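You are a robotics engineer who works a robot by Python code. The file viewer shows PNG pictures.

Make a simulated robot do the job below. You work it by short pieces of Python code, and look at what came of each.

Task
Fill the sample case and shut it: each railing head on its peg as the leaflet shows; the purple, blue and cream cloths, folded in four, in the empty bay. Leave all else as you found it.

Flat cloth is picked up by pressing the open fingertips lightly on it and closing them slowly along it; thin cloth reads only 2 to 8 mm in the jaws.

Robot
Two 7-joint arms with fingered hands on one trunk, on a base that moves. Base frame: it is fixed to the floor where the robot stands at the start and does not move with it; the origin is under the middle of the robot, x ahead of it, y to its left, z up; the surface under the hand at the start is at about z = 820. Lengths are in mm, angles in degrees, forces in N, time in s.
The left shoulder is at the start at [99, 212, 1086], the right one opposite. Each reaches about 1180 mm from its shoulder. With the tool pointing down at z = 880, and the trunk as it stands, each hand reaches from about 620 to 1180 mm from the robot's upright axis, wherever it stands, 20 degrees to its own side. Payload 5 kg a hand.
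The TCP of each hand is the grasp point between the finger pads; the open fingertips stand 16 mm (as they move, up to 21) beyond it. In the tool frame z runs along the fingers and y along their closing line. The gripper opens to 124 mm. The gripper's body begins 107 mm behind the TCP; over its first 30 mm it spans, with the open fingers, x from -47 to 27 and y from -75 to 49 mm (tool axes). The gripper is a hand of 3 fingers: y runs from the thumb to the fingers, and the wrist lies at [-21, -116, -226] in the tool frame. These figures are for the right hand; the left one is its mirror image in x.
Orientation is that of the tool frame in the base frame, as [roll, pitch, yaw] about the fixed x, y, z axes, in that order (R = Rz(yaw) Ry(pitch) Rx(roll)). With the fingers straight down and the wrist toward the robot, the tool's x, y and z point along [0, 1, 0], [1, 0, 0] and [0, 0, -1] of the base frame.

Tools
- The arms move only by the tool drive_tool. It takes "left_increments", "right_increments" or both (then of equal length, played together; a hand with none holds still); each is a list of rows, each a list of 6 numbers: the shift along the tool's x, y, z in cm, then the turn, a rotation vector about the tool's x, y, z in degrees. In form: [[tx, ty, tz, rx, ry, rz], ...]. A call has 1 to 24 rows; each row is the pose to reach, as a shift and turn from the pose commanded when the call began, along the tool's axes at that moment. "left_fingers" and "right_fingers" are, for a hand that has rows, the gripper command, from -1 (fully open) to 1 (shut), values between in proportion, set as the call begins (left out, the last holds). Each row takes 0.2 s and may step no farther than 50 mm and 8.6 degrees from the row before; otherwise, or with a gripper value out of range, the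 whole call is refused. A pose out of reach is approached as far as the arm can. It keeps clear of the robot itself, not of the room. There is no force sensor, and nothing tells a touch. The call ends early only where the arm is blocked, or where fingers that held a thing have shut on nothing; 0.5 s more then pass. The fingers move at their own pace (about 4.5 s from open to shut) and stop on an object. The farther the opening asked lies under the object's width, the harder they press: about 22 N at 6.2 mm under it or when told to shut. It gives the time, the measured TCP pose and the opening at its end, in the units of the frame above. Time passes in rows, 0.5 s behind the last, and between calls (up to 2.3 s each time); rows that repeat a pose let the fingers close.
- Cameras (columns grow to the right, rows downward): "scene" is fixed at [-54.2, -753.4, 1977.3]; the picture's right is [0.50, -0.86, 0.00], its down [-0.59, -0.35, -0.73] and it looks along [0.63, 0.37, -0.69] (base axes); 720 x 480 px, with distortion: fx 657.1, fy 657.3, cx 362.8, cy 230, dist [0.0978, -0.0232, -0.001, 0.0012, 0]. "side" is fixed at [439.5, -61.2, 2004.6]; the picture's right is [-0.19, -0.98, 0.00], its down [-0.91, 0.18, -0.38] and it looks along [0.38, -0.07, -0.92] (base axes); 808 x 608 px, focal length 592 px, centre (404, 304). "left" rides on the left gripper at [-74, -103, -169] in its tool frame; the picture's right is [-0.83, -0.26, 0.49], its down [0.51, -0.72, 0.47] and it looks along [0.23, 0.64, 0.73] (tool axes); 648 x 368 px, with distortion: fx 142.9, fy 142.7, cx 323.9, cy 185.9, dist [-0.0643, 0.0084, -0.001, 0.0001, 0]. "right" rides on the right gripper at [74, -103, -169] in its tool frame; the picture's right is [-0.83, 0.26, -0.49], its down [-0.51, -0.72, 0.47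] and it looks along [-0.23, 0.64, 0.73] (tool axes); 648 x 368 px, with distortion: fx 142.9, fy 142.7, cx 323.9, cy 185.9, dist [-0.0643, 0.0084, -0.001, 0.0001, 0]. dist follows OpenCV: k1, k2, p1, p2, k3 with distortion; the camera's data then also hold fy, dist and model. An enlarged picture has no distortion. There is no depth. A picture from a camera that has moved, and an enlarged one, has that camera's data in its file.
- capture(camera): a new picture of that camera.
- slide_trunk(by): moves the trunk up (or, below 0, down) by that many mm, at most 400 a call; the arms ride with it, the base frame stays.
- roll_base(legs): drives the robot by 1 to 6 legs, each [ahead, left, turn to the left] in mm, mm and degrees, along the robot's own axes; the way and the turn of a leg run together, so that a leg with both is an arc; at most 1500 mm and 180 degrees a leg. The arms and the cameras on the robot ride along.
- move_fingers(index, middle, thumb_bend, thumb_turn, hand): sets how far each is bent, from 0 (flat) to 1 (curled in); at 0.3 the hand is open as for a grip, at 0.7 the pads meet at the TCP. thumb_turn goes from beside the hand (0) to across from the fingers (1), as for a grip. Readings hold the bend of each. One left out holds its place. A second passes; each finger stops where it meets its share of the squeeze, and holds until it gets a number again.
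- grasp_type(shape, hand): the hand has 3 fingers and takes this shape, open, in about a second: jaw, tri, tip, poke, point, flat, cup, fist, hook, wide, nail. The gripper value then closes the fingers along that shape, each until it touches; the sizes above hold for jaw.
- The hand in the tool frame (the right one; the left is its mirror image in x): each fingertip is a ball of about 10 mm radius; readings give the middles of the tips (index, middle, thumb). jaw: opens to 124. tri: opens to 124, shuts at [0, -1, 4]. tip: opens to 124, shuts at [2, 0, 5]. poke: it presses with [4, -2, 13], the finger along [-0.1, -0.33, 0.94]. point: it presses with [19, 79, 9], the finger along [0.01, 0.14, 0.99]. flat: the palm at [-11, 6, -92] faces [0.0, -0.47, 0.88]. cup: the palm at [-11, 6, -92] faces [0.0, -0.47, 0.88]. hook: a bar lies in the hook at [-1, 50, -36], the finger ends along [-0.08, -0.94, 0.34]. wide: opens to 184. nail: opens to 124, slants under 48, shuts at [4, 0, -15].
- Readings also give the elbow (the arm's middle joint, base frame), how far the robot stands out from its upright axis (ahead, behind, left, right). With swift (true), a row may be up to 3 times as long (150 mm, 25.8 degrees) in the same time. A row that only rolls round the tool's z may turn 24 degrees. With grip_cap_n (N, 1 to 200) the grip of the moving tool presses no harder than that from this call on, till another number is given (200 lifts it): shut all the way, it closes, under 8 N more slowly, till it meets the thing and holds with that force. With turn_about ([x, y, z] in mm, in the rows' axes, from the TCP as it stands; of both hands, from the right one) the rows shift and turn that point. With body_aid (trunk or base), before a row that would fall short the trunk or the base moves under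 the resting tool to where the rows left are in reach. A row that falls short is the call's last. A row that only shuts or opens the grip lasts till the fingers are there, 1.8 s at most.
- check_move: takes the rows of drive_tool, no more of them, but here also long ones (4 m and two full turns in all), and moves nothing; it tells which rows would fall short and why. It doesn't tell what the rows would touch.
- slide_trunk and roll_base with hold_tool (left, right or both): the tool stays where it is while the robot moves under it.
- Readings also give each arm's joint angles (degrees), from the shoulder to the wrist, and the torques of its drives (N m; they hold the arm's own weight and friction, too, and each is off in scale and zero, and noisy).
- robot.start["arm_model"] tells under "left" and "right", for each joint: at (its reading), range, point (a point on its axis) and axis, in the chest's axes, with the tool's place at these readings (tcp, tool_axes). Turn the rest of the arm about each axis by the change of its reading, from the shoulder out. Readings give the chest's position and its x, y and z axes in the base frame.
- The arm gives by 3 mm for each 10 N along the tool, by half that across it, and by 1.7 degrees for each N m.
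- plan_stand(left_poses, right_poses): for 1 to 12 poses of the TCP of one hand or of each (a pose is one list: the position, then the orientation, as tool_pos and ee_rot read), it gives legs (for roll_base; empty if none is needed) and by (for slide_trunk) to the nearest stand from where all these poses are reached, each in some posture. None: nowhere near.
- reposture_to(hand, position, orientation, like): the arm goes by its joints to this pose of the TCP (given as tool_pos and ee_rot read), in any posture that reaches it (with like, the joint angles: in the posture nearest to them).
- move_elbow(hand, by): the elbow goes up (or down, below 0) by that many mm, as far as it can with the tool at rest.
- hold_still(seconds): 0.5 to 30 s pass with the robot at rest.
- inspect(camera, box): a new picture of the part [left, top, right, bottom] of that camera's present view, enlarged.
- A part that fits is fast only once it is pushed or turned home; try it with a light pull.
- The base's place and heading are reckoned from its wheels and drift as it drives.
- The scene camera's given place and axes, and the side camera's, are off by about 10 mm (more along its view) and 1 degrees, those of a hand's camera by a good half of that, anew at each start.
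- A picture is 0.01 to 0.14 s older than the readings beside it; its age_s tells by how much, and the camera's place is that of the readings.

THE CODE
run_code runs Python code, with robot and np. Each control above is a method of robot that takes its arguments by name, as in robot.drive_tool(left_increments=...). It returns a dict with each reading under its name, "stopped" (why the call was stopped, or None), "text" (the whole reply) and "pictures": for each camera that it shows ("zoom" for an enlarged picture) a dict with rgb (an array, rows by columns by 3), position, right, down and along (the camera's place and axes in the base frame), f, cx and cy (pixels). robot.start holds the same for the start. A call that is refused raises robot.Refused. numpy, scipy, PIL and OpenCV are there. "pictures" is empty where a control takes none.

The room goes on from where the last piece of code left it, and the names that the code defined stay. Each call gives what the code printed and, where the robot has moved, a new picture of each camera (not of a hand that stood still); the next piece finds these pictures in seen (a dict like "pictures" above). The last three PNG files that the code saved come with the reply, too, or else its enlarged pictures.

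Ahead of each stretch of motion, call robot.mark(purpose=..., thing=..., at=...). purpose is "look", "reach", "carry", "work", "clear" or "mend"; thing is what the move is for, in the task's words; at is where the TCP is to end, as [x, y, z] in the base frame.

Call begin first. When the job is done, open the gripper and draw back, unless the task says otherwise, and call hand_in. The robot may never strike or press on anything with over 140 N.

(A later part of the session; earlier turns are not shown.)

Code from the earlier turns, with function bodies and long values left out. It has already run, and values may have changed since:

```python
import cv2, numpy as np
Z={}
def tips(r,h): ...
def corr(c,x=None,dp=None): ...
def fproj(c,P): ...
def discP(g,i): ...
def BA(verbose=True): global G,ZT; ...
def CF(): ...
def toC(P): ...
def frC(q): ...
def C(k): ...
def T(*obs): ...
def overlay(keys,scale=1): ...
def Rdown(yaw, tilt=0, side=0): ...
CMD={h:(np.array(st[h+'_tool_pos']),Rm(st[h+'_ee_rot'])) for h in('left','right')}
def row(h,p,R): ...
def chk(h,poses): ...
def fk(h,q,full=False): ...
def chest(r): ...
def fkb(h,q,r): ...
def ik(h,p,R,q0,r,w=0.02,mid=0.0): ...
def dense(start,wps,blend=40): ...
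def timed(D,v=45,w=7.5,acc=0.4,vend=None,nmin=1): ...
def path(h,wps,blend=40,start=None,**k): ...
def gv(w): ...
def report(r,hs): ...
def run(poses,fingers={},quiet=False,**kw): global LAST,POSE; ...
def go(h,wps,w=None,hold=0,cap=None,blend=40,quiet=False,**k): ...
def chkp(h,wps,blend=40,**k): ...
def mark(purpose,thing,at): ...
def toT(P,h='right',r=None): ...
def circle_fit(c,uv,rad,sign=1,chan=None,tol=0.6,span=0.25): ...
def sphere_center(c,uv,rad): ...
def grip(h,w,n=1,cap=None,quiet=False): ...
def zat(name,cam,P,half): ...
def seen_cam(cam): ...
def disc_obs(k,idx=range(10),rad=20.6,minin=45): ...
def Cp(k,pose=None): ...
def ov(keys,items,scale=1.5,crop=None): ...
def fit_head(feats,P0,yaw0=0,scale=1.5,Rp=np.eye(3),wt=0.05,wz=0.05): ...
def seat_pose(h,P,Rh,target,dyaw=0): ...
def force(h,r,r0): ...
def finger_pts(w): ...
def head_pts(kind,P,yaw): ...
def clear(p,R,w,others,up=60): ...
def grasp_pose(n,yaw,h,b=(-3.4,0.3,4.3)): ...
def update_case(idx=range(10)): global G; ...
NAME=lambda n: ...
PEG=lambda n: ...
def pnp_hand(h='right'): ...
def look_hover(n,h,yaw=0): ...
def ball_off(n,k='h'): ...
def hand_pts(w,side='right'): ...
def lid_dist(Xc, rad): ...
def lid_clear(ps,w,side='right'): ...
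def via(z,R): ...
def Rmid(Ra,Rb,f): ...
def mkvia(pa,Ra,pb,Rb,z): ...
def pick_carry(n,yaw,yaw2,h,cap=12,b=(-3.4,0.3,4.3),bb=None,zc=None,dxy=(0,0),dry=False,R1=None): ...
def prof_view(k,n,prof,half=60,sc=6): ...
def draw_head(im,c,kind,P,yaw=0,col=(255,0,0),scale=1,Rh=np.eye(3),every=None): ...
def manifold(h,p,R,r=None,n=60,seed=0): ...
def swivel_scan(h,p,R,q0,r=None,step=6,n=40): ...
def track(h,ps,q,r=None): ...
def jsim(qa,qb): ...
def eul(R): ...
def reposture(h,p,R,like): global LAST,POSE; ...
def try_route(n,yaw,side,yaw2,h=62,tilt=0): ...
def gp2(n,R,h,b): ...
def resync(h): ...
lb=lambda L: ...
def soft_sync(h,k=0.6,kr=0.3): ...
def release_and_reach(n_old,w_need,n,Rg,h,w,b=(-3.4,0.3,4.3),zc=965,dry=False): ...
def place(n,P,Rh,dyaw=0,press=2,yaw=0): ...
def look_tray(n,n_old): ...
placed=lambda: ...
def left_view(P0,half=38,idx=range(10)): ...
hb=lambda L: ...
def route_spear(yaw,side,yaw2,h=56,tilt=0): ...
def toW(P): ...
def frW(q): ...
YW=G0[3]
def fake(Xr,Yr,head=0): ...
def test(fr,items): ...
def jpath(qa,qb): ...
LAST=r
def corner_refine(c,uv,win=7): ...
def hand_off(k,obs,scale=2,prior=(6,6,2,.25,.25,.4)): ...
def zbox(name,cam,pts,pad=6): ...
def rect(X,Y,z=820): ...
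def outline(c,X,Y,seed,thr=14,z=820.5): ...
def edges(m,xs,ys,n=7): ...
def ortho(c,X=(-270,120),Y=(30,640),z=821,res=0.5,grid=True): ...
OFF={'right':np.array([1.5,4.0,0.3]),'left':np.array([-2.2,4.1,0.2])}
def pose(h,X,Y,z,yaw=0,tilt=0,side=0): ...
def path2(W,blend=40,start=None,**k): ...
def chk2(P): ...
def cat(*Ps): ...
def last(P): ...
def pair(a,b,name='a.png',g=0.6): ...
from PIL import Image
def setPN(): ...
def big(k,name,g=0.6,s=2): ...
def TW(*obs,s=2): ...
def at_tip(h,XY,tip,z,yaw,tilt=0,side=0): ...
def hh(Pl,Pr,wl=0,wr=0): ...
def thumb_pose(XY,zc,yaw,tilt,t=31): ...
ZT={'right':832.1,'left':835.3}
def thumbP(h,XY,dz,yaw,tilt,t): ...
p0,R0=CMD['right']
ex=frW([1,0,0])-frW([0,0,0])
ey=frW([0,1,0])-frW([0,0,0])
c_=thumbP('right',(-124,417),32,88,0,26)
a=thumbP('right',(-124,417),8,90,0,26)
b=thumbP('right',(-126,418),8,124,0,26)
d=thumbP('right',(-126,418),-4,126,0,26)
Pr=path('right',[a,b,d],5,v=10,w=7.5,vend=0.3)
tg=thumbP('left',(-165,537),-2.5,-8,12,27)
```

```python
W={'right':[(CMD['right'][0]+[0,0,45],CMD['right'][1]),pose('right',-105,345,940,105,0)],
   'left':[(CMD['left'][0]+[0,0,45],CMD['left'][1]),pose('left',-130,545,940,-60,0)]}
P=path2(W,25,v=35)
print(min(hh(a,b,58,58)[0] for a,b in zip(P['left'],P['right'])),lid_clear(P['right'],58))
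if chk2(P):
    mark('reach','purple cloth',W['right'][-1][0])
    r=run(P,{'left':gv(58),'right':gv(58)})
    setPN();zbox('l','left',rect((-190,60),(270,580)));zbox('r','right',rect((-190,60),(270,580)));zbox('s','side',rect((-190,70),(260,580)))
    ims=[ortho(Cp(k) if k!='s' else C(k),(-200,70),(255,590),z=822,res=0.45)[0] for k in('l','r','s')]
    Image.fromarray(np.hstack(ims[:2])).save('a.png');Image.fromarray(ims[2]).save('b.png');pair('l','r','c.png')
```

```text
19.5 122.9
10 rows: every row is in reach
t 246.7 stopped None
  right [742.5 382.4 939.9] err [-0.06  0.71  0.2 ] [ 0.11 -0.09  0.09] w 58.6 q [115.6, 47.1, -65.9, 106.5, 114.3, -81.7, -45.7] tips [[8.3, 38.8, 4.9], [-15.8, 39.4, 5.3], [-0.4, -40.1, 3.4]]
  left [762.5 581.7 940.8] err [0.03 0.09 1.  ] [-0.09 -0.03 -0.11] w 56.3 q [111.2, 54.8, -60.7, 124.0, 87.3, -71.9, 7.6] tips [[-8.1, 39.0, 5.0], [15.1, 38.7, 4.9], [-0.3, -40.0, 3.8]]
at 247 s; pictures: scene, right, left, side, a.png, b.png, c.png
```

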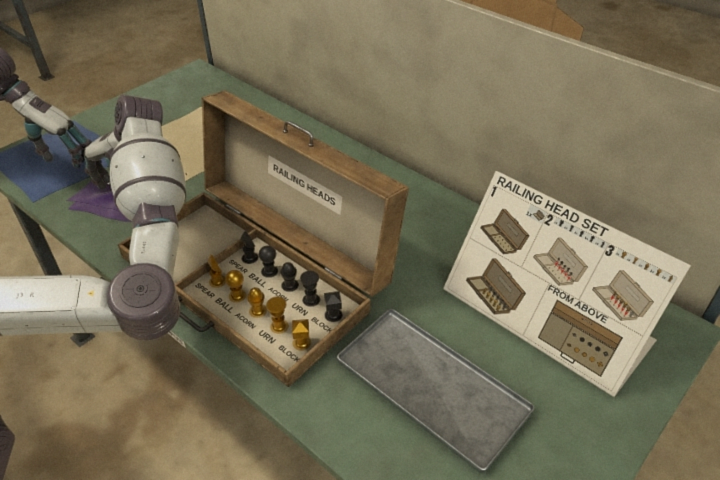

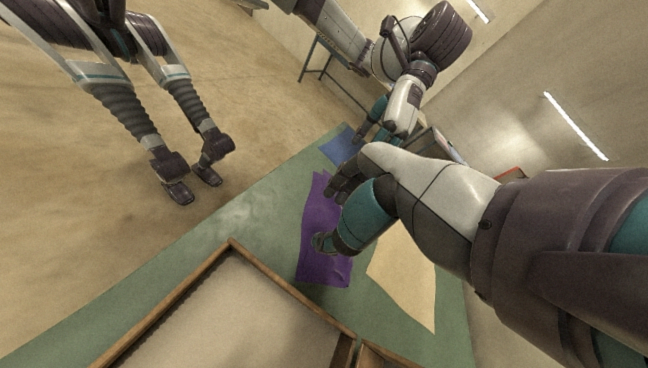

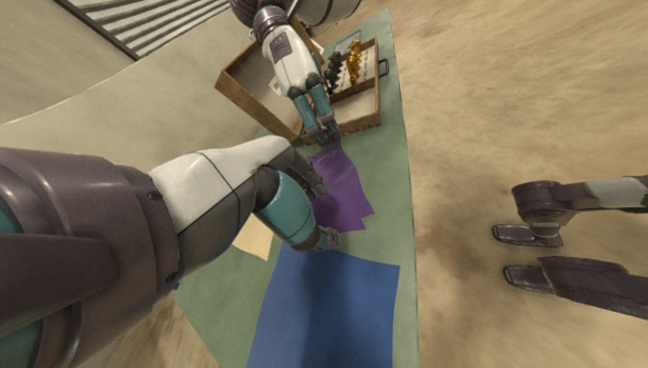

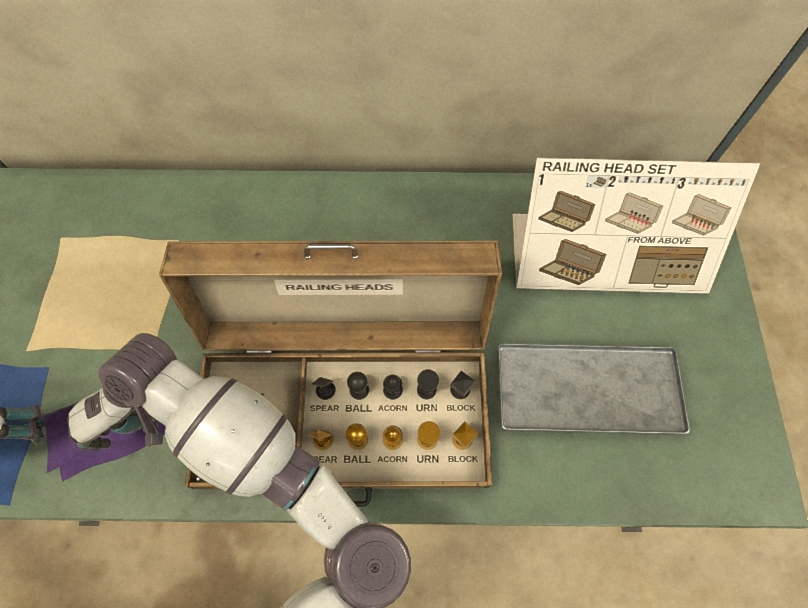

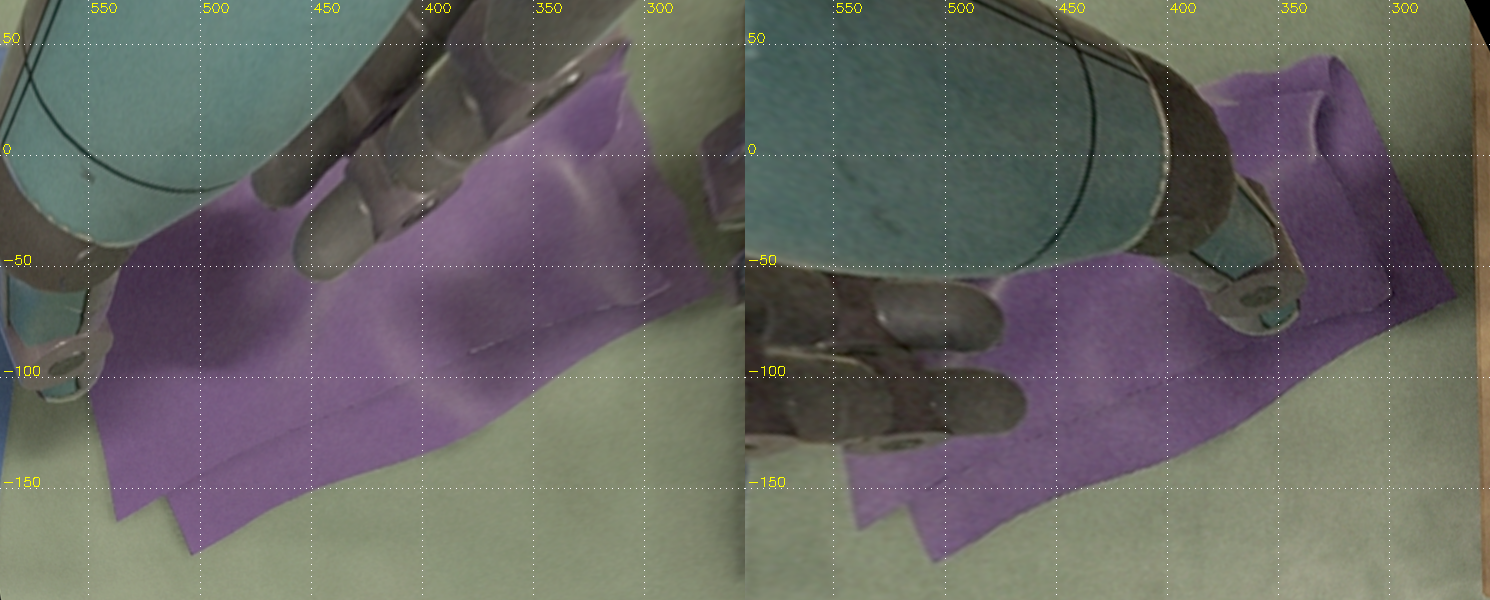

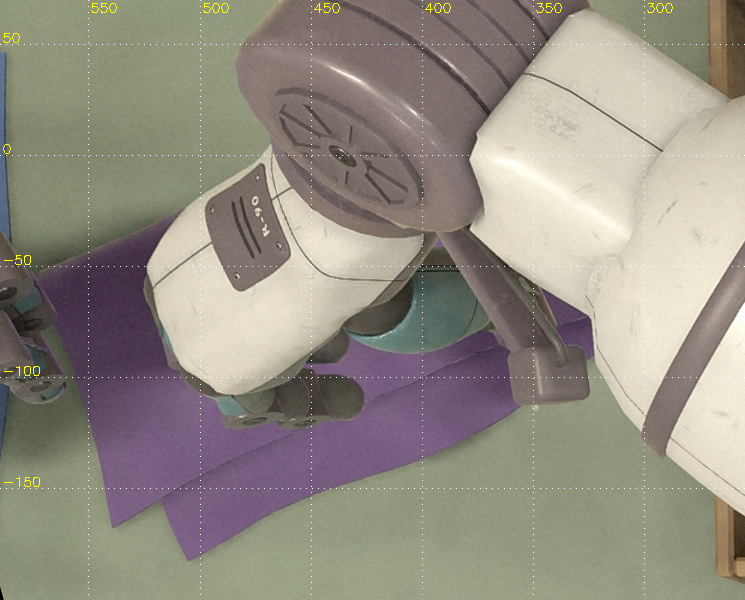

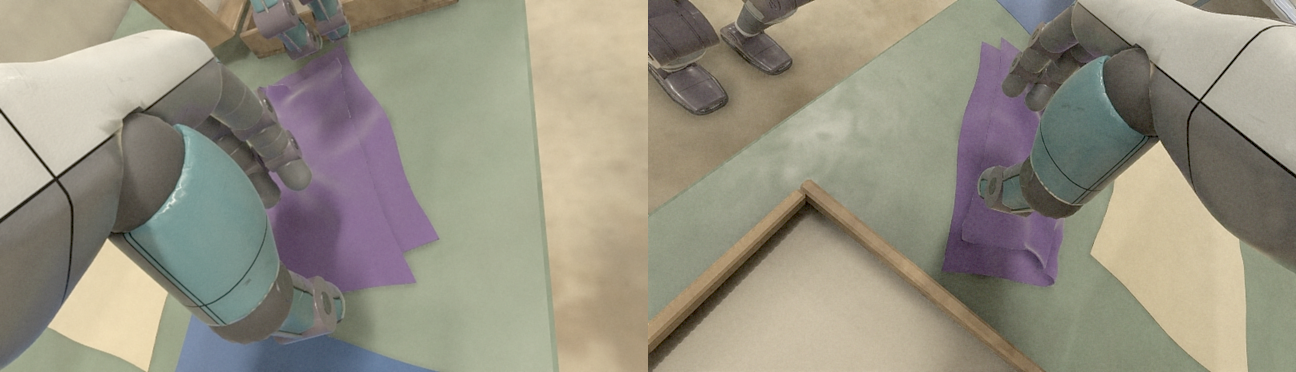

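```python
thL=np.array([-169.3,500.6]);ywL=-59
def dirv(y): return np.array([np.cos(np.radians(y)),np.sin(np.radians(y))])
def tipsP(h,th,dz,yaw,tilt,t,side=0):
    R=Rdown(YW+yaw,tilt,side);p=frW([th[0],th[1],0])-R@np.array([0,-t,3.3])-OFF[h]*[1,1,0];p[2]+=ZT[h]+dz;return p,R
for s in(4,-4):
    p,R=tipsP('left',thL,0,ywL,0.6,38,s);print(s,[toW(p+OFF['left']+R@np.array(t)).round(1) for t in([-8.5,36.5,5],[15.5,36.5,5],[0,-38,3.3])])
```

```text
4 [array([-138.1,  432.4,  834. ]), array([-117.6,  444.7,  835.7]), array([-169.3,  500.6,  835.5])]
-4 [array([-138.2,  432.3,  835.2]), array([-117.7,  444.7,  833.5]), array([-169.3,  500.6,  835.5])]
at 247 s; pictures: none, as the robot has not moved
```

```python
dL=tipsP('left',thL,-4.5,ywL,0.6,38,4);aL=tipsP('left',thL,40,ywL,0.6,38,4)
hR=pose('right',-35,322,905,22,0)
Pr=path('right',[hR],v=35);Pl=[CMD['left']]*2+path('left',[aL,dL],25,v=24,vend=0.12)
n=max(len(Pr),len(Pl));print(min(hh(Pl[min(i,len(Pl)-1)],Pr[min(i,len(Pr)-1)],58,58)[0] for i in range(n)),lid_clear(Pr,58))
P={'left':Pl,'right':Pr}
if chk2(P):
    mark('mend','purple cloth',dL[0])
    r=run(P,{'left':gv(54),'right':gv(54)})
    print(r['left_ee_rot'])
    setPN();zat('l','left',frW([-150,468,825]),50);zat('r','right',frW([-150,468,825]),50);pair('l','r')
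```

```text
53.4 81.9
13 rows: every row is in reach
t 249.8 stopped None
  left [730.  510.7 838.5] err [-0.63 -0.58  4.01] [ 0.09  0.03 -0.1 ] w 54.0 q [105.7, 47.7, -69.4, 128.6, 66.7, -68.0, 18.9] tips [[-7.6, 37.4, 4.9], [14.9, 38.1, 5.3], [0.4, -38.4, 4.2]]
  right [809.4 349.2 905.5] err [0.08 0.57 0.8 ] [-0.08 -0.12 -0.01] w 54.2 q [118.9, 51.7, -75.0, 119.2, 64.3, -73.8, 46.0] tips [[8.2, 35.3, 4.4], [-16.1, 36.1, 5.2], [-1.2, -38.1, 2.7]]
[179.5, -4.0, 19.2]
at 250 s; pictures: scene, right, left, side, a.png
```

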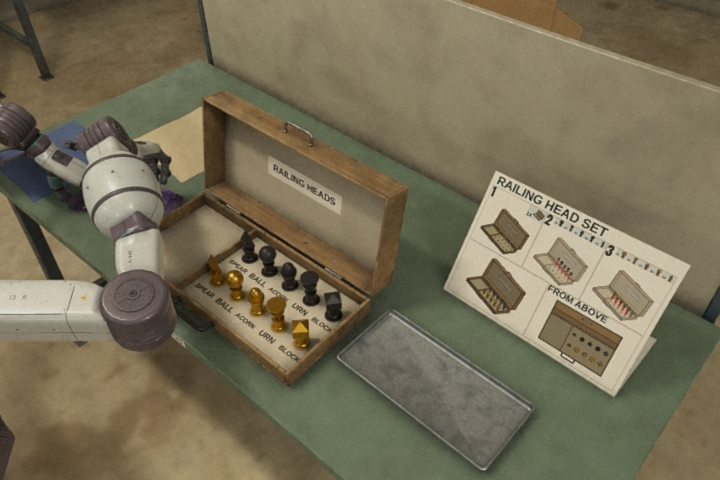

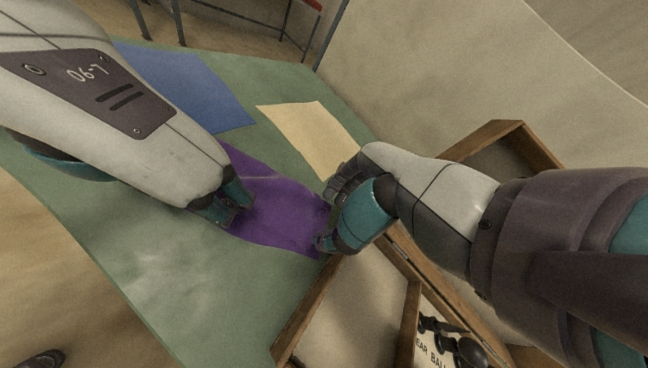

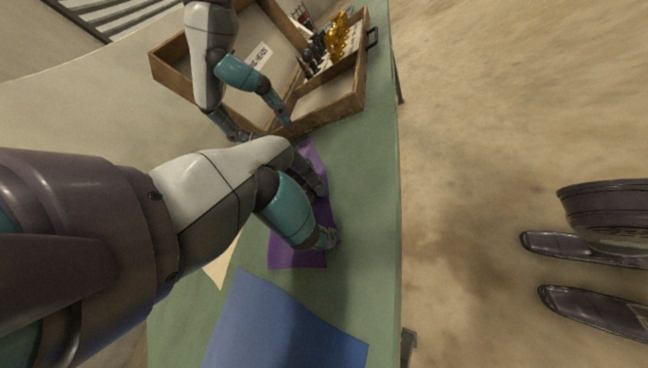

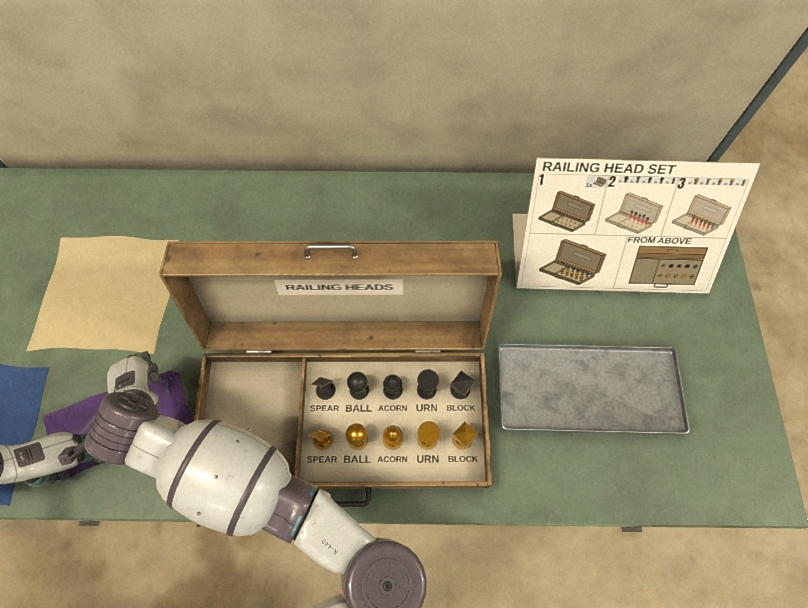

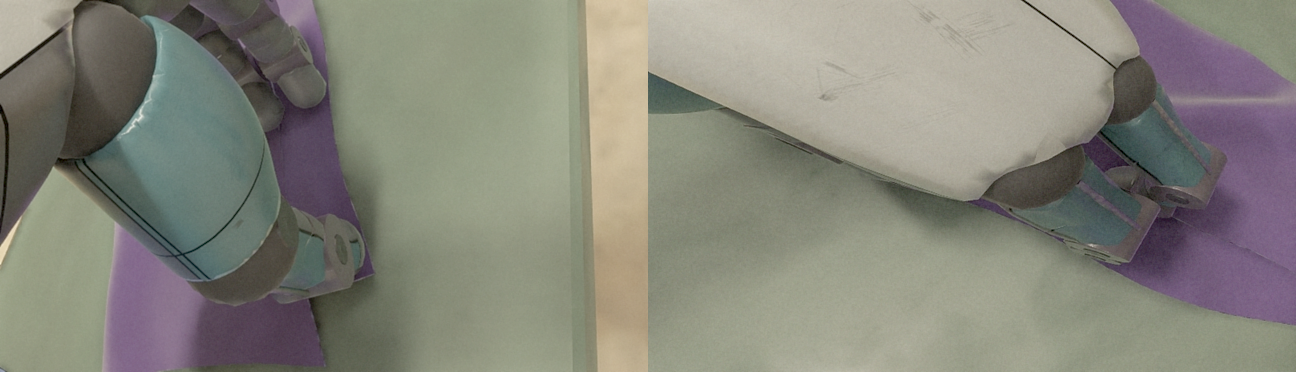

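```python
p0,R0=CMD['left'];tg=(p0+[0,0,-0.5],Rdown(YW+ywL,0.6,3))
r=run({'left':[tg]*4},{'left':gv(24)})
setPN();zat('l','left',frW([-150,468,825]),50);zat('r','right',frW([-150,468,825]),50);pair('l','r')
tg=(p0+[0,0,0.3],Rdown(YW+ywL,0.6,2.5))
r=run({'left':[tg]*4},{'left':1.0})
setPN();zat('l','left',frW([-150,468,825]),50);zat('r','right',frW([-150,468,825]),50);pair('l','r','b.png')
```

```text
t 251.2 stopped None
  left [730.3 510.8 835.2] err [-0.33 -0.48  1.21] [ 0.    0.   -0.01] w 22.2 q [105.3, 47.9, -69.3, 128.2, 67.4, -67.3, 18.6] tips [[-8.2, 11.6, 2.0], [15.9, 16.5, 2.8], [-1.0, -8.8, -0.1]]
t 252.5 stopped None
  left [729.6 510.4 837.3] err [-1.03 -0.88  2.51] [-0.28 -0.1  -0.12] w 6.1 q [105.2, 48.1, -69.0, 128.2, 67.9, -67.0, 18.5] tips [[-8.9, 8.5, 3.2], [16.0, 9.1, 4.2], [0.1, -7.5, 0.9]]
at 253 s; pictures: scene, left, side, a.png, b.png
```

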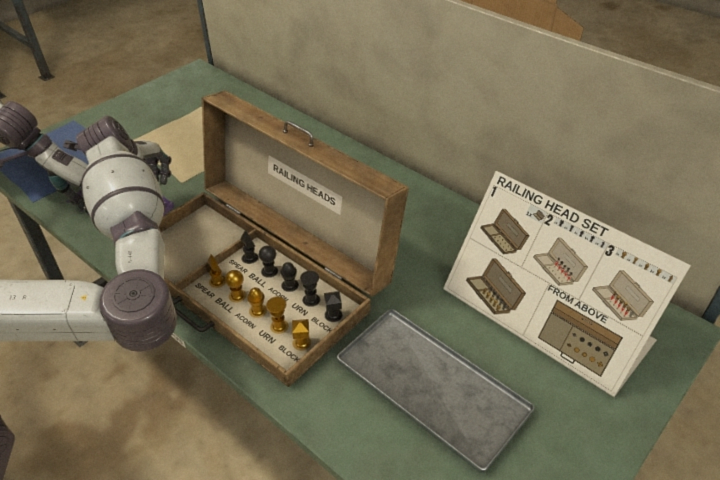

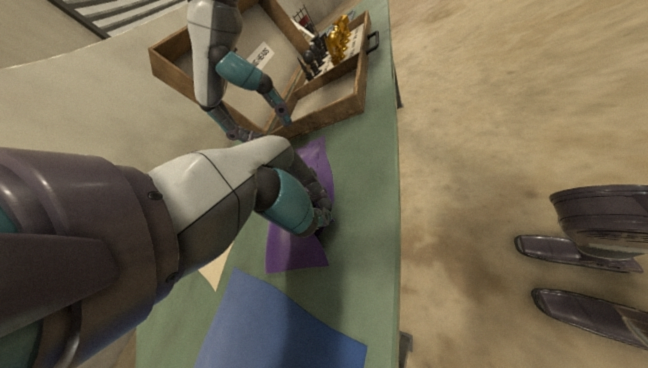

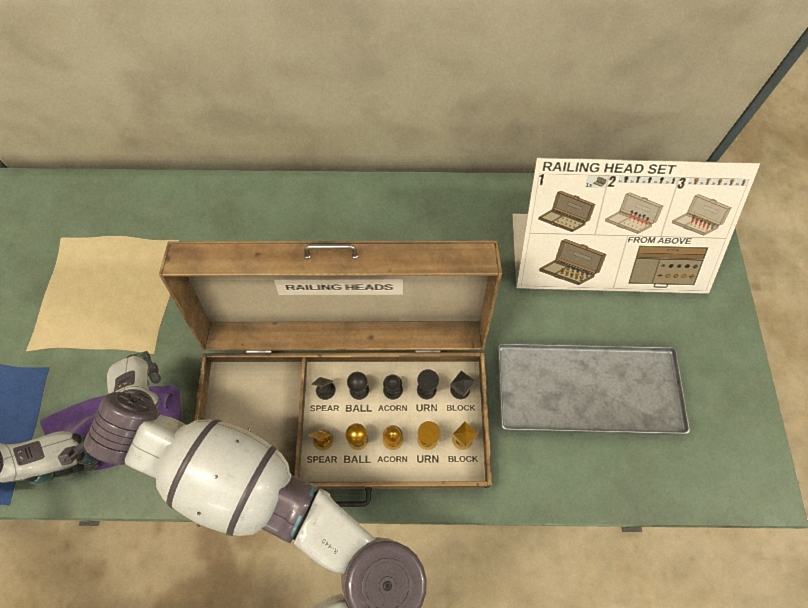

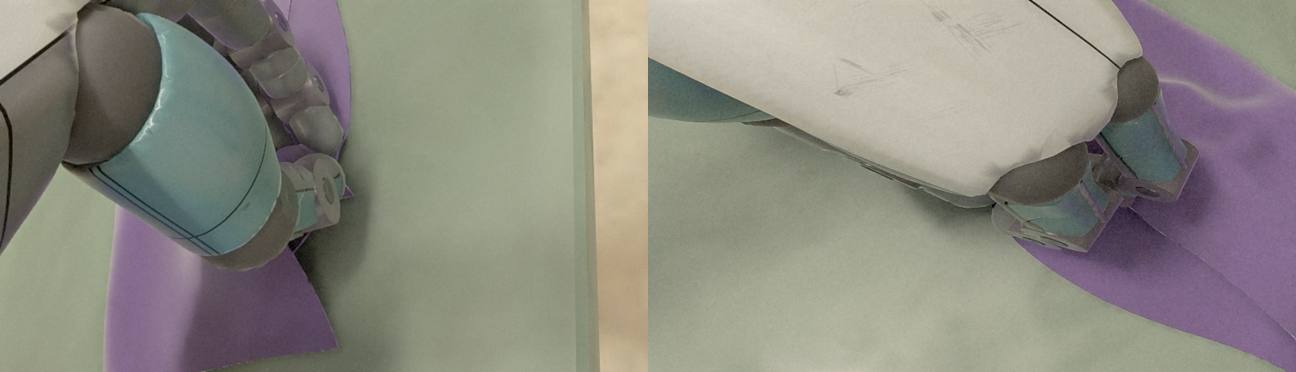

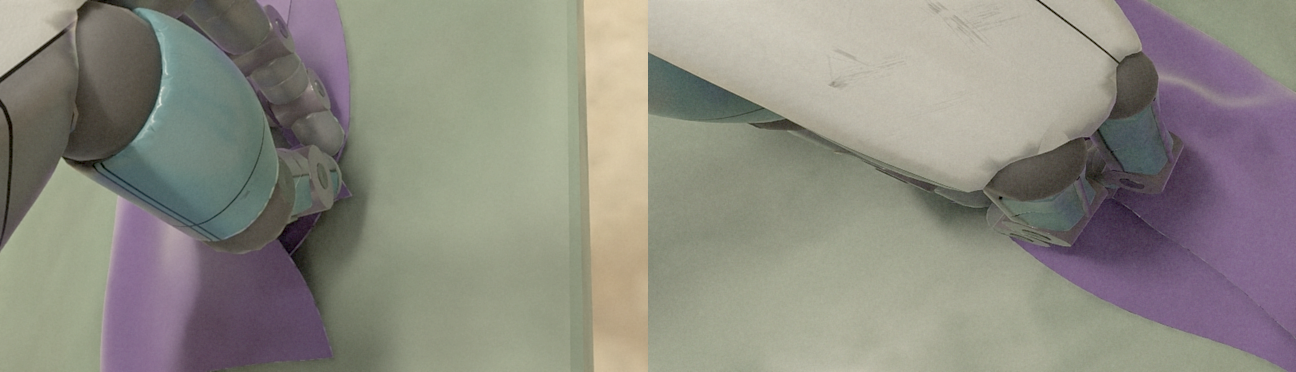

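```python
zbox('r','right',rect((-110,60),(265,400)));zbox('l','left',rect((-110,60),(265,400)));zbox('s','side',rect((-110,70),(260,400)))
ims=[ortho(Cp(k) if k!='s' else C(k),(-120,60),(250,400),z=822,res=0.3)[0] for k in('r','l','s')]
Image.fromarray(np.hstack(ims)).save('a.png');pair('l','r','b.png')
```

```text
at 253 s; pictures: a.png, b.png
```

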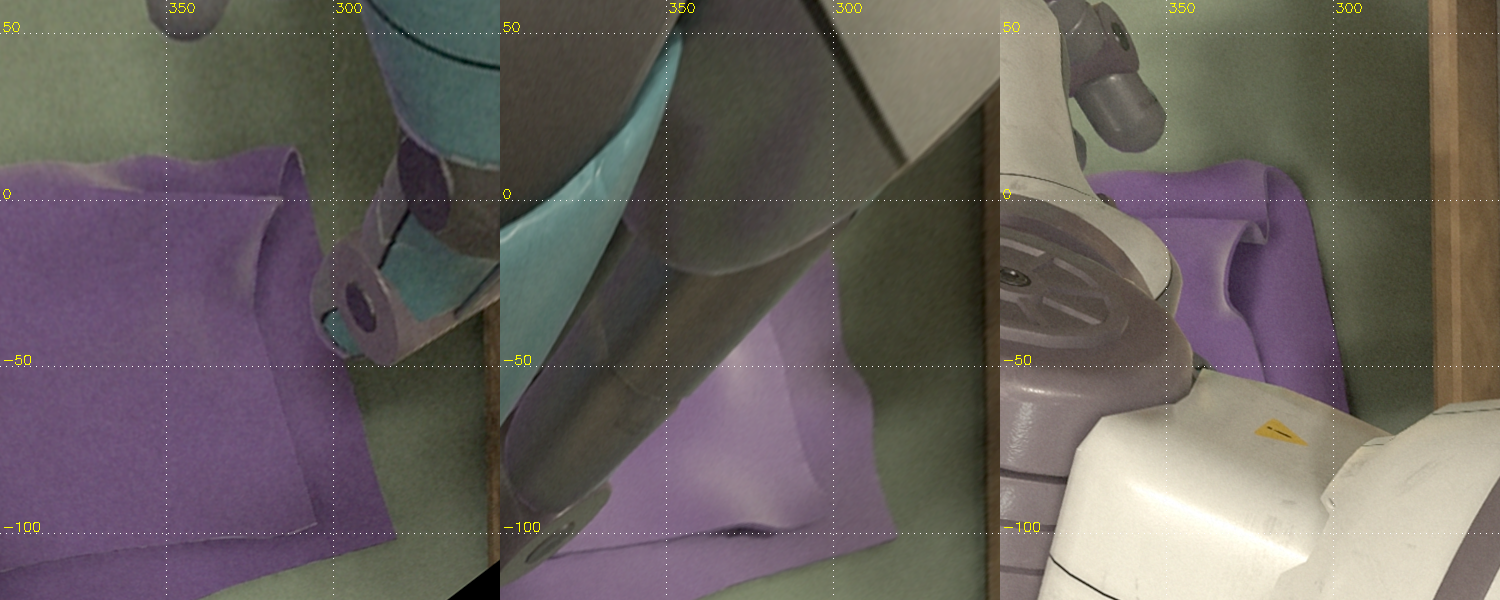

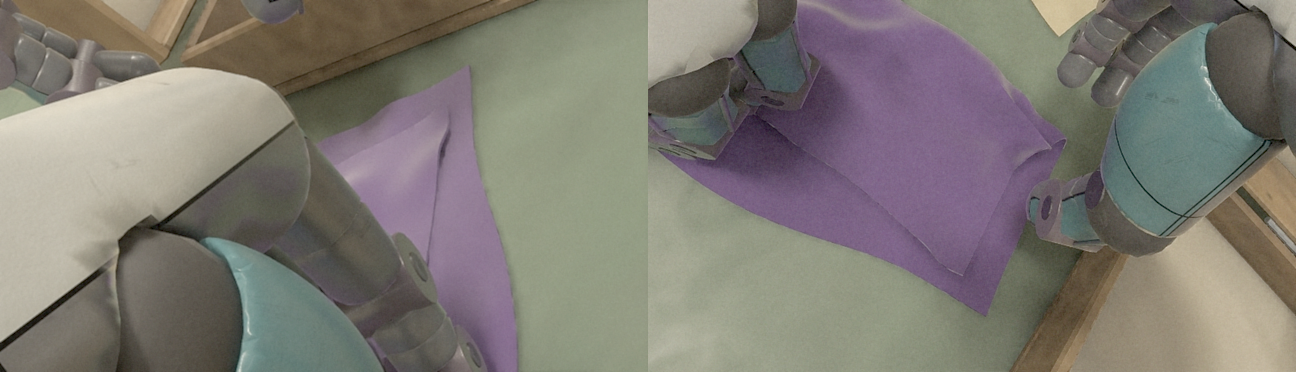

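```python
thR=np.array([-93,291.]);ywR=9
dR=tipsP('right',thR,-5,ywR,0.2,38);aR=tipsP('right',thR,35,ywR,0.2,38)
p0,R0=CMD['left'];uL=(p0+ex*3-ey*10+[0,0,30],Rdown(YW+ywL-5,0,0))
P={'right':path('right',[aR,dR],20,v=22,vend=0.12),'left':path('left',[(p0+[0,0,12],R0),uL],6,v=10)}
n=len(P['right']);print(min(hh(P['left'][min(i,len(P['left'])-1)],P['right'][i],0,58)[0] for i in range(n)),lid_clear(P['right'],58))
if chk2(P):
    mark('mend','purple cloth',dR[0])
    r=run(P)
    print(r['right_ee_rot'])
    setPN();zat('l','left',frW([-150,468,850]),60);zat('r','right',frW([-56,297,825]),50);pair('l','r')
```

```text
48.0 61.9
9 rows: every row is in reach
t 255.4 stopped None
  right [784.9 326.  836.1] err [0.08 1.2  5.57] [0.11 0.2  0.29] w 53.7 q [113.7, 54.6, -78.1, 124.0, 52.9, -76.4, 61.3] tips [[8.2, 35.3, 4.4], [-16.1, 36.1, 5.2], [-0.2, -37.7, 3.0]]
  left [731.7 500.8 865. ] err [ 0.16 -0.08  0.21] [ 0.02 -0.1  -0.01] w 4.4 q [107.6, 46.1, -67.2, 124.8, 76.8, -68.5, 12.2] tips [[-9.9, 5.2, 2.6], [16.0, 9.1, 4.2], [-0.1, -5.5, 0.5]]
[-180.0, -0.1, 87.6]
at 255 s; pictures: scene, right, left, side, a.png
```

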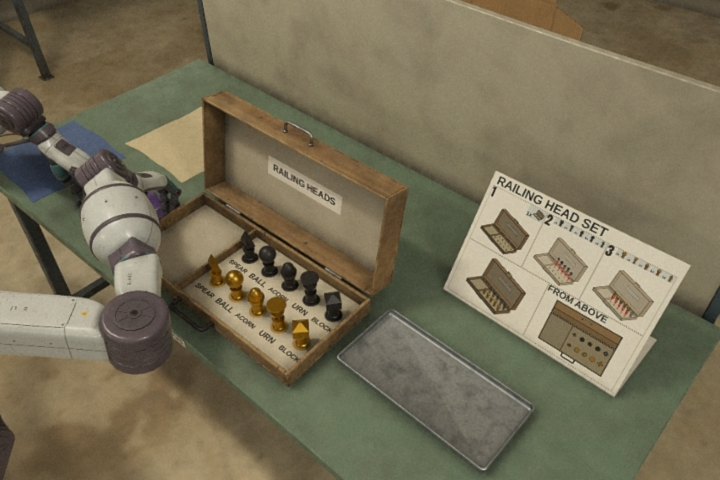

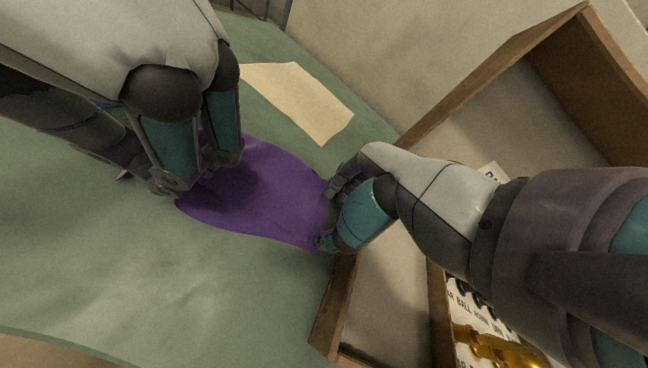

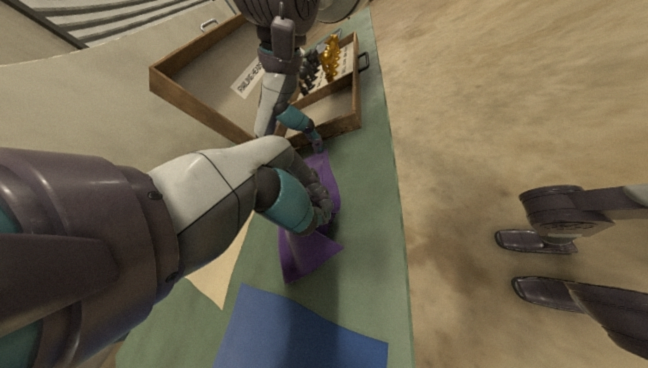

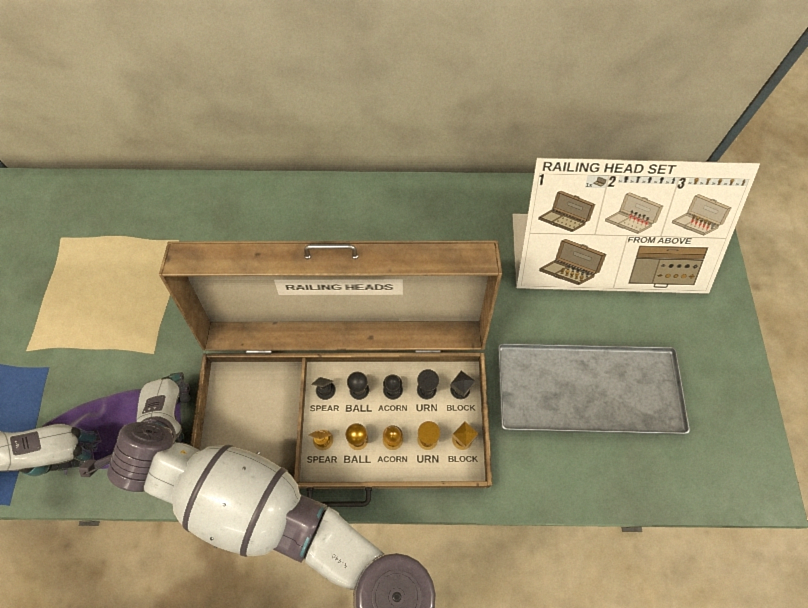

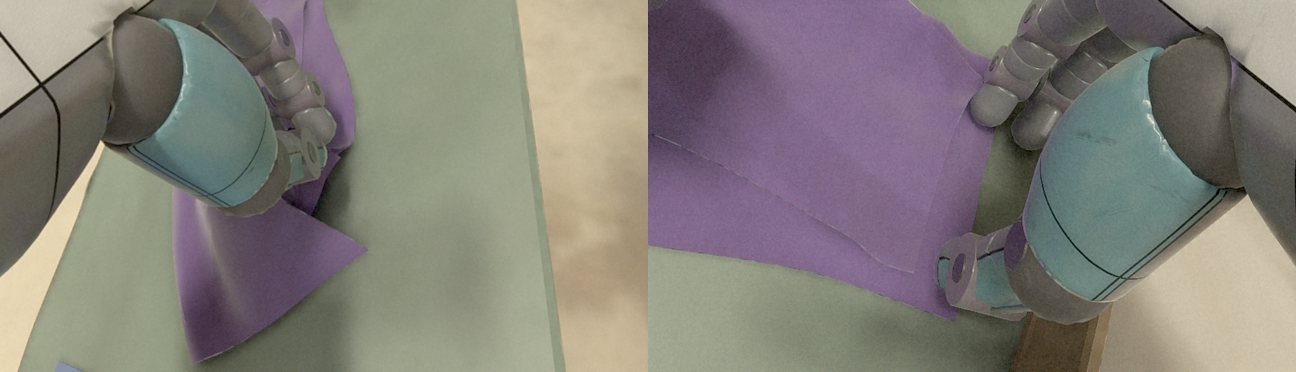

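```python
def ortho_tips(k,X,Y,hs,z=821.5,res=0.2):
    im,raw,xs,ys=ortho(Cp(k) if Z[k]['cam'] in('left','right') else C(k),X,Y,z=z,res=res);im=np.ascontiguousarray(im)
    for h in hs:
        for t in tips(LAST,h):
            q=toW(t+OFF[h]);cv2.circle(im,(int((Y[1]-q[1])/res),int((X[1]-q[0])/res)),4,(255,0,0),-1)
    return im
Image.fromarray(ortho_tips('r',(-120,20),(260,370),['right'])).save('a.png')
print([toW(t+OFF['right']).round(1) for t in tips(LAST,'right')])
```

```text
[array([-22.1, 311.9, 832. ]), array([-17.4, 288.1, 831.2]), array([-92.8, 291.9, 833.4])]
at 255 s; pictures: a.png
```

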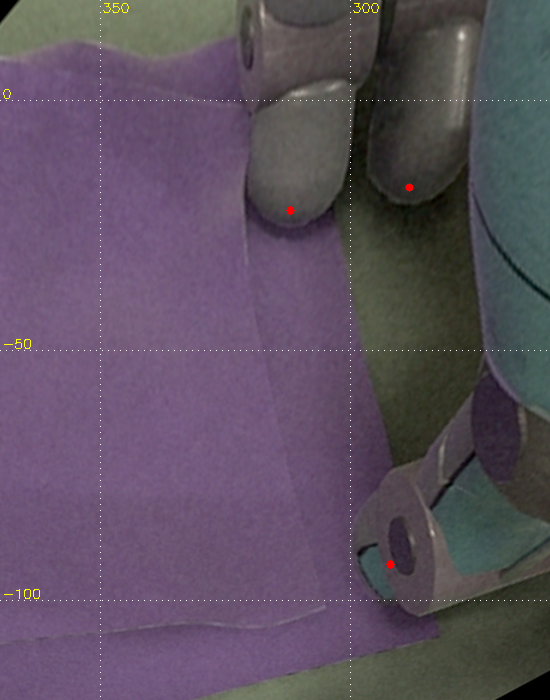

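```python
p0,R0=CMD['right']
r=run({'right':[(p0+[0,0,0.4],R0)]*4},{'right':gv(24)})
setPN();zat('r','right',frW([-56,297,825]),50);Z['r0']=Z['r']
r=run({'right':[(p0+[0,0,1.4],R0)]*4},{'right':1.0})
setPN();zat('r','right',frW([-56,297,825]),50);pair('r0','r')
zat('s','side',frW([-56,297,825]),52);big('s','b.png',s=1)
```

```text
t 257.3 stopped None
  right [785.2 325.4 834.4] err [0.38 0.6  3.47] [ 0.08 -0.4   0.29] w 14.7 q [113.5, 54.8, -78.1, 124.3, 52.1, -75.9, 61.5] tips [[8.4, 12.1, 3.1], [-14.4, 16.3, 4.6], [0.1, -13.0, 2.2]]
t 259.1 stopped None
  right [785.6 325.  834.9] err [0.78 0.2  2.97] [ 0.08 -0.4   0.29] w 4.5 q [113.5, 54.8, -78.1, 124.3, 52.1, -76.0, 61.5] tips [[8.9, 9.1, 3.8], [-15.6, 6.3, 1.5], [-1.8, -4.6, 0.2]]
at 259 s; pictures: scene, right, side, a.png, b.png
```

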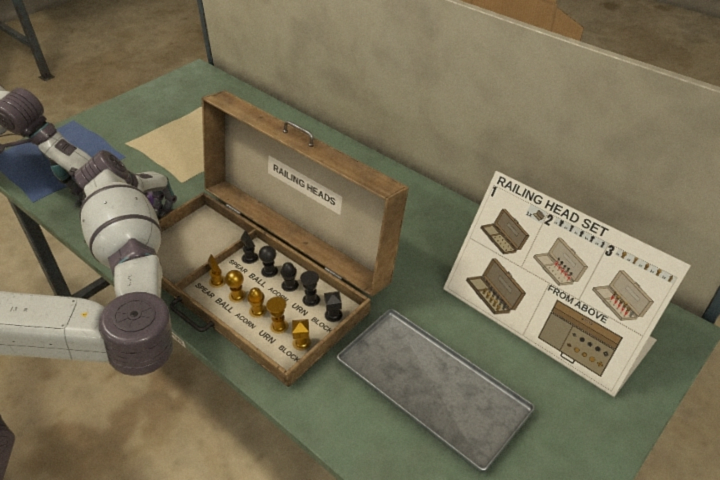

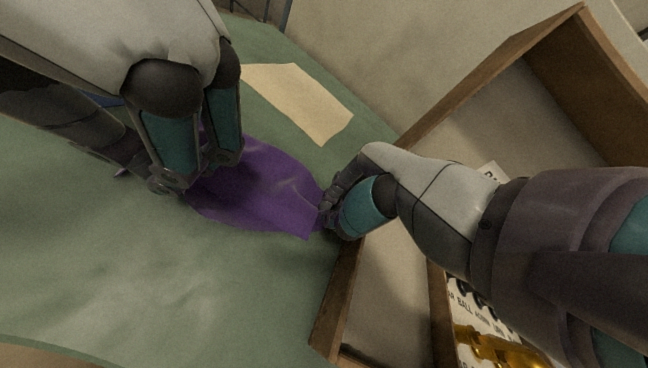

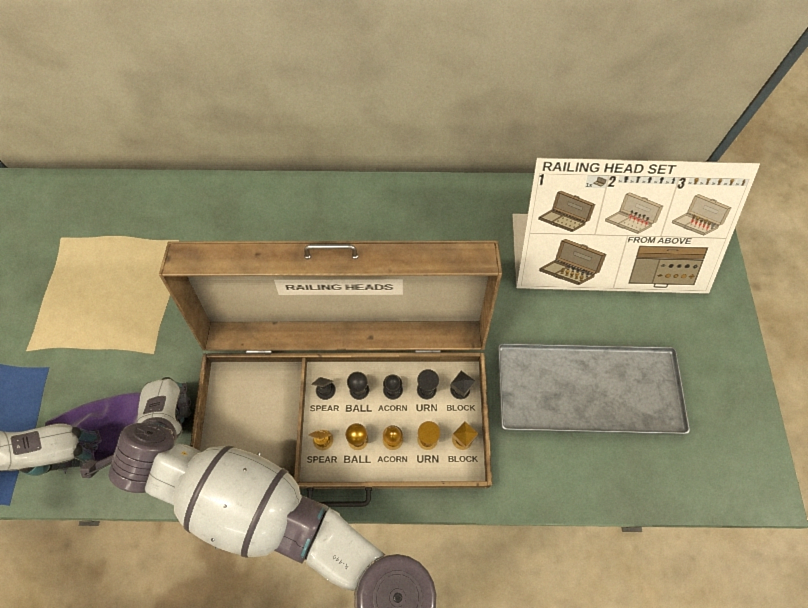

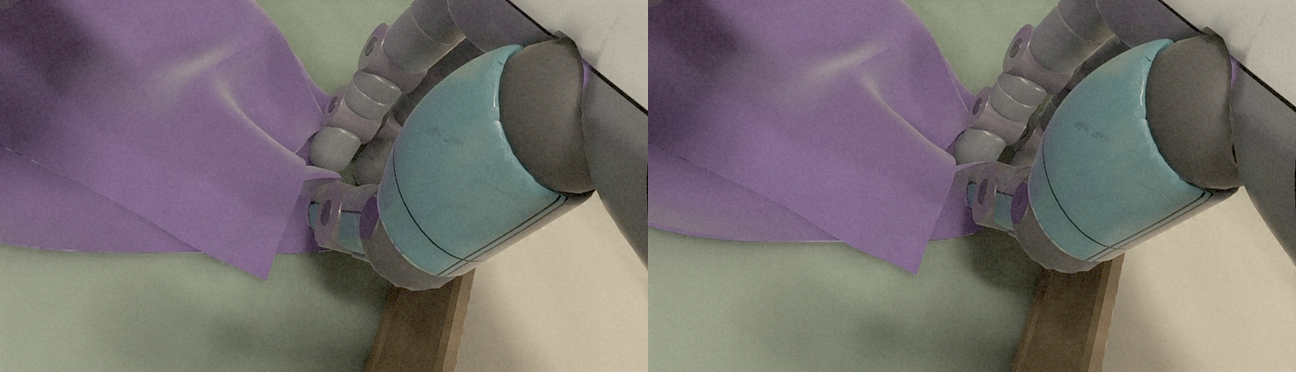

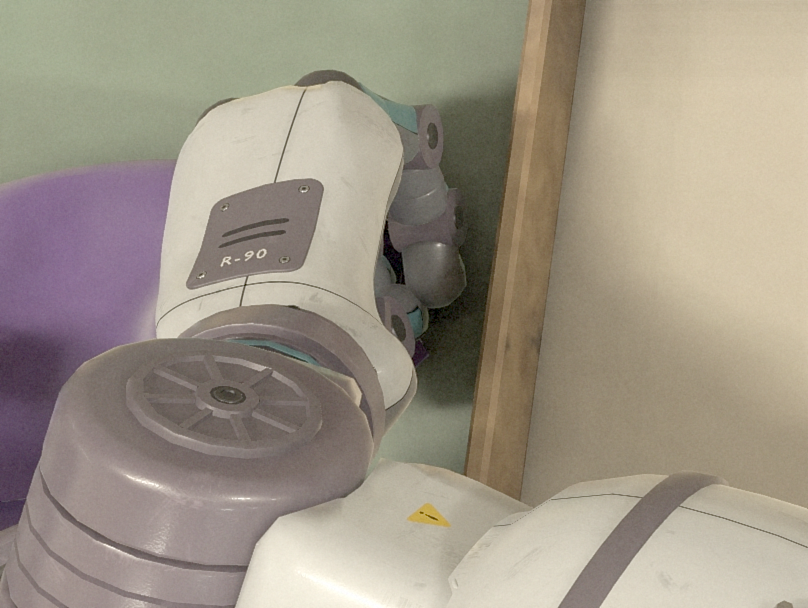

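```python
print(toW(CMD['right'][0]+OFF['right']),toW(CMD['left'][0]+OFF['left']))
W={'right':[pose('right',-58,308,900,8,0),pose('right',28,322,1052,4,0)],'left':[pose('left',-125,462,935,-68,0),pose('left',28,488,1105,-84,0)]}
P=path2(W,30,v=26)
print([round(float(np.linalg.norm(a[0]-b[0]))) for a,b in zip(P['left'],P['right'])],min(hh(a,b)[0] for a,b in zip(P['left'],P['right'])),lid_clear(P['right'],5))
if chk2(P):
    mark('mend','purple cloth',W['right'][-1][0])
    r=run(P)
    setPN();zat('l','left',frW([28,400,950]),100);zat('r','right',frW([28,420,950]),110);pair('l','r')
    zbox('s','side',rect((-20,80),(280,570))+rect((0,60),(280,570),1110));big('s','b.png',s=1)
```

```text
[-55.48 296.94 832.23] [-146.97  457.93  864.99]
[185, 182, 177, 172, 168, 167, 167, 167, 167, 167, 168, 169, 171, 171] 43.6 51.5
14 rows: every row is in reach
t 262.4 stopped None
  right [ 871.7  336.6 1052.3] err [-0.41  0.71  0.6 ] [ 0.07 -0.21 -0.11] w 3.2 q [130.3, 42.4, -70.8, 106.5, 67.3, -90.3, 56.1] tips [[8.9, 9.1, 3.8], [-15.1, 5.5, 2.5], [-1.0, -4.3, 1.1]]
  left [ 906.   495.2 1105.1] err [ 0.51 -0.03  0.3 ] [ 0.   -0.    0.29] w 4.4 q [126.7, 31.0, -58.7, 82.3, 104.9, -89.1, -27.9] tips [[-9.9, 5.2, 2.6], [16.0, 9.1, 4.2], [-0.1, -5.5, 0.5]]
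at 263 s; pictures: scene, right, left, side, a.png, b.png
```

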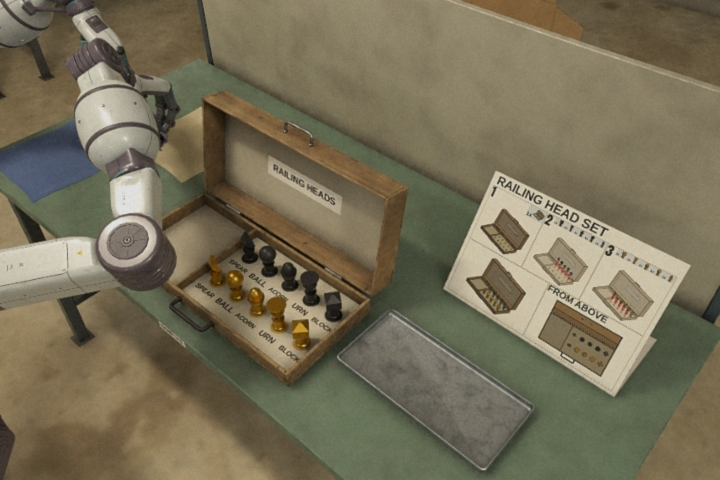

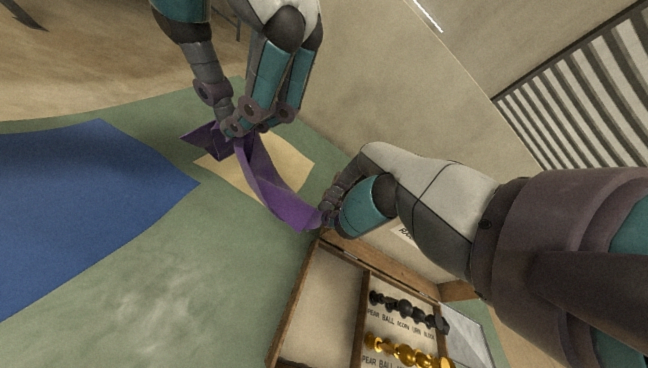

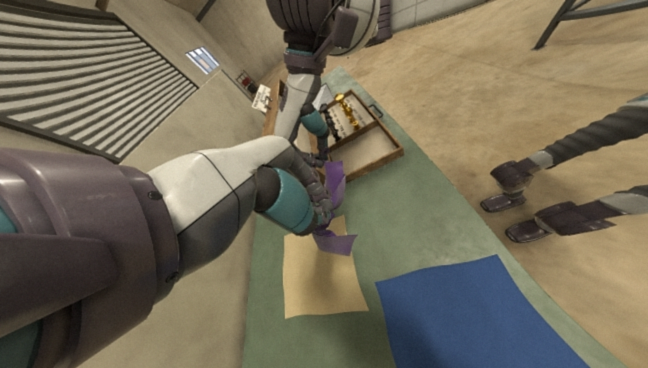

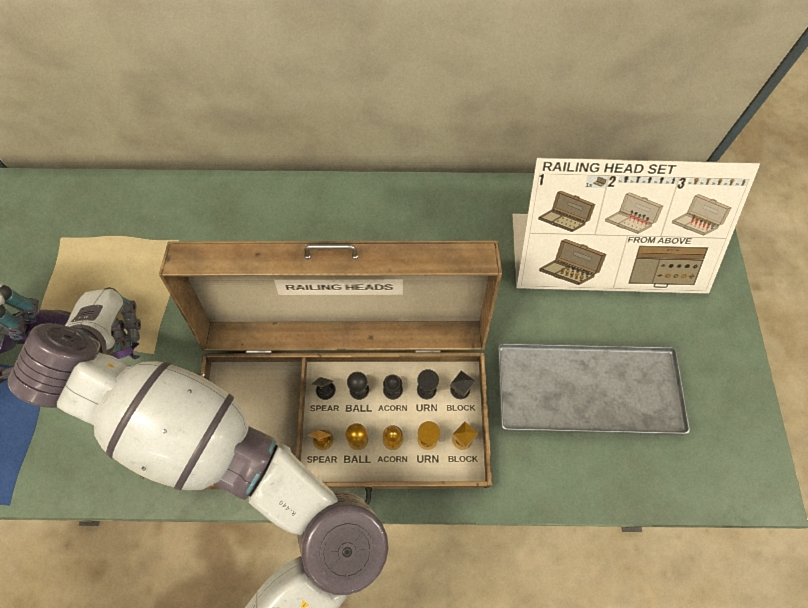

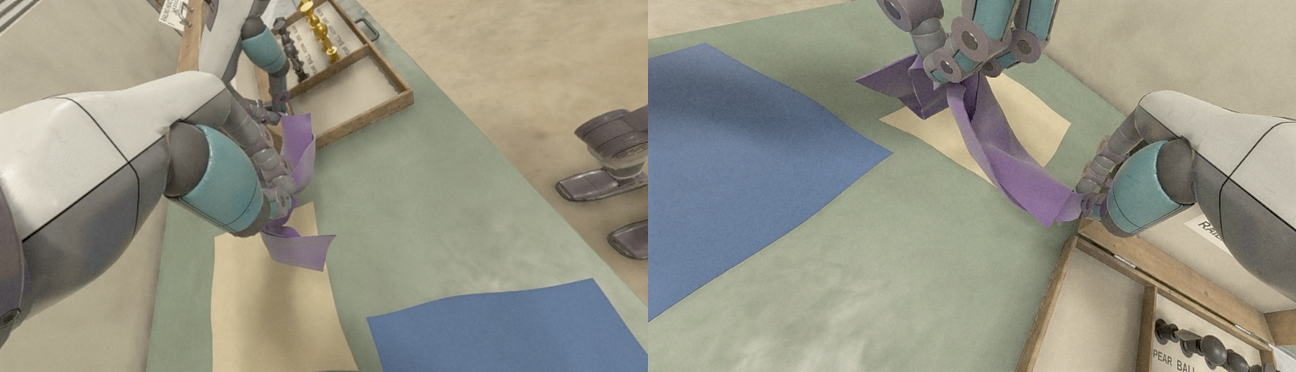

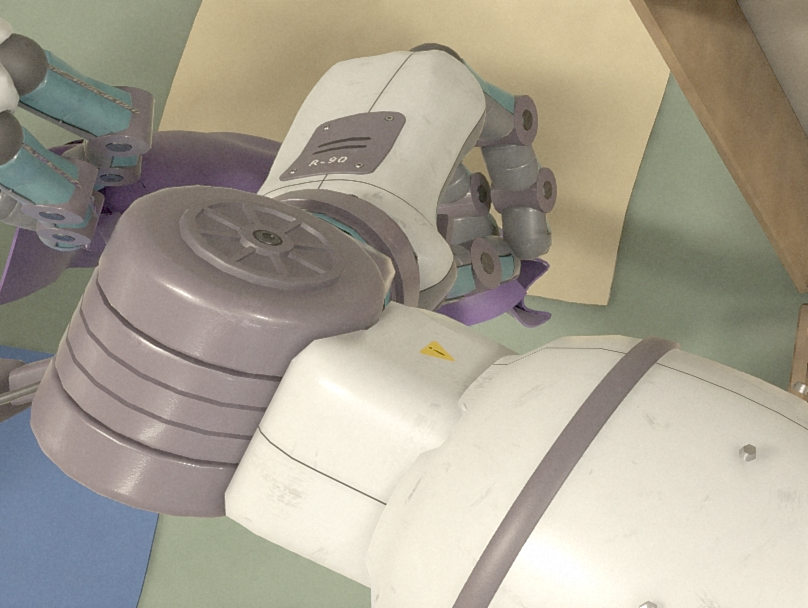

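```python
zat('r','right',frW([28,430,1030]),62);big('r','a.png',0.5)
zat('l','left',frW([28,440,1020]),62);big('l','b.png',0.5)
zbox('sc','scene',rect((-20,80),(280,570),900)+rect((0,60),(280,570),1110));big('sc','c.png',s=1.6)
```

```text
at 263 s; pictures: a.png, b.png, c.png
```

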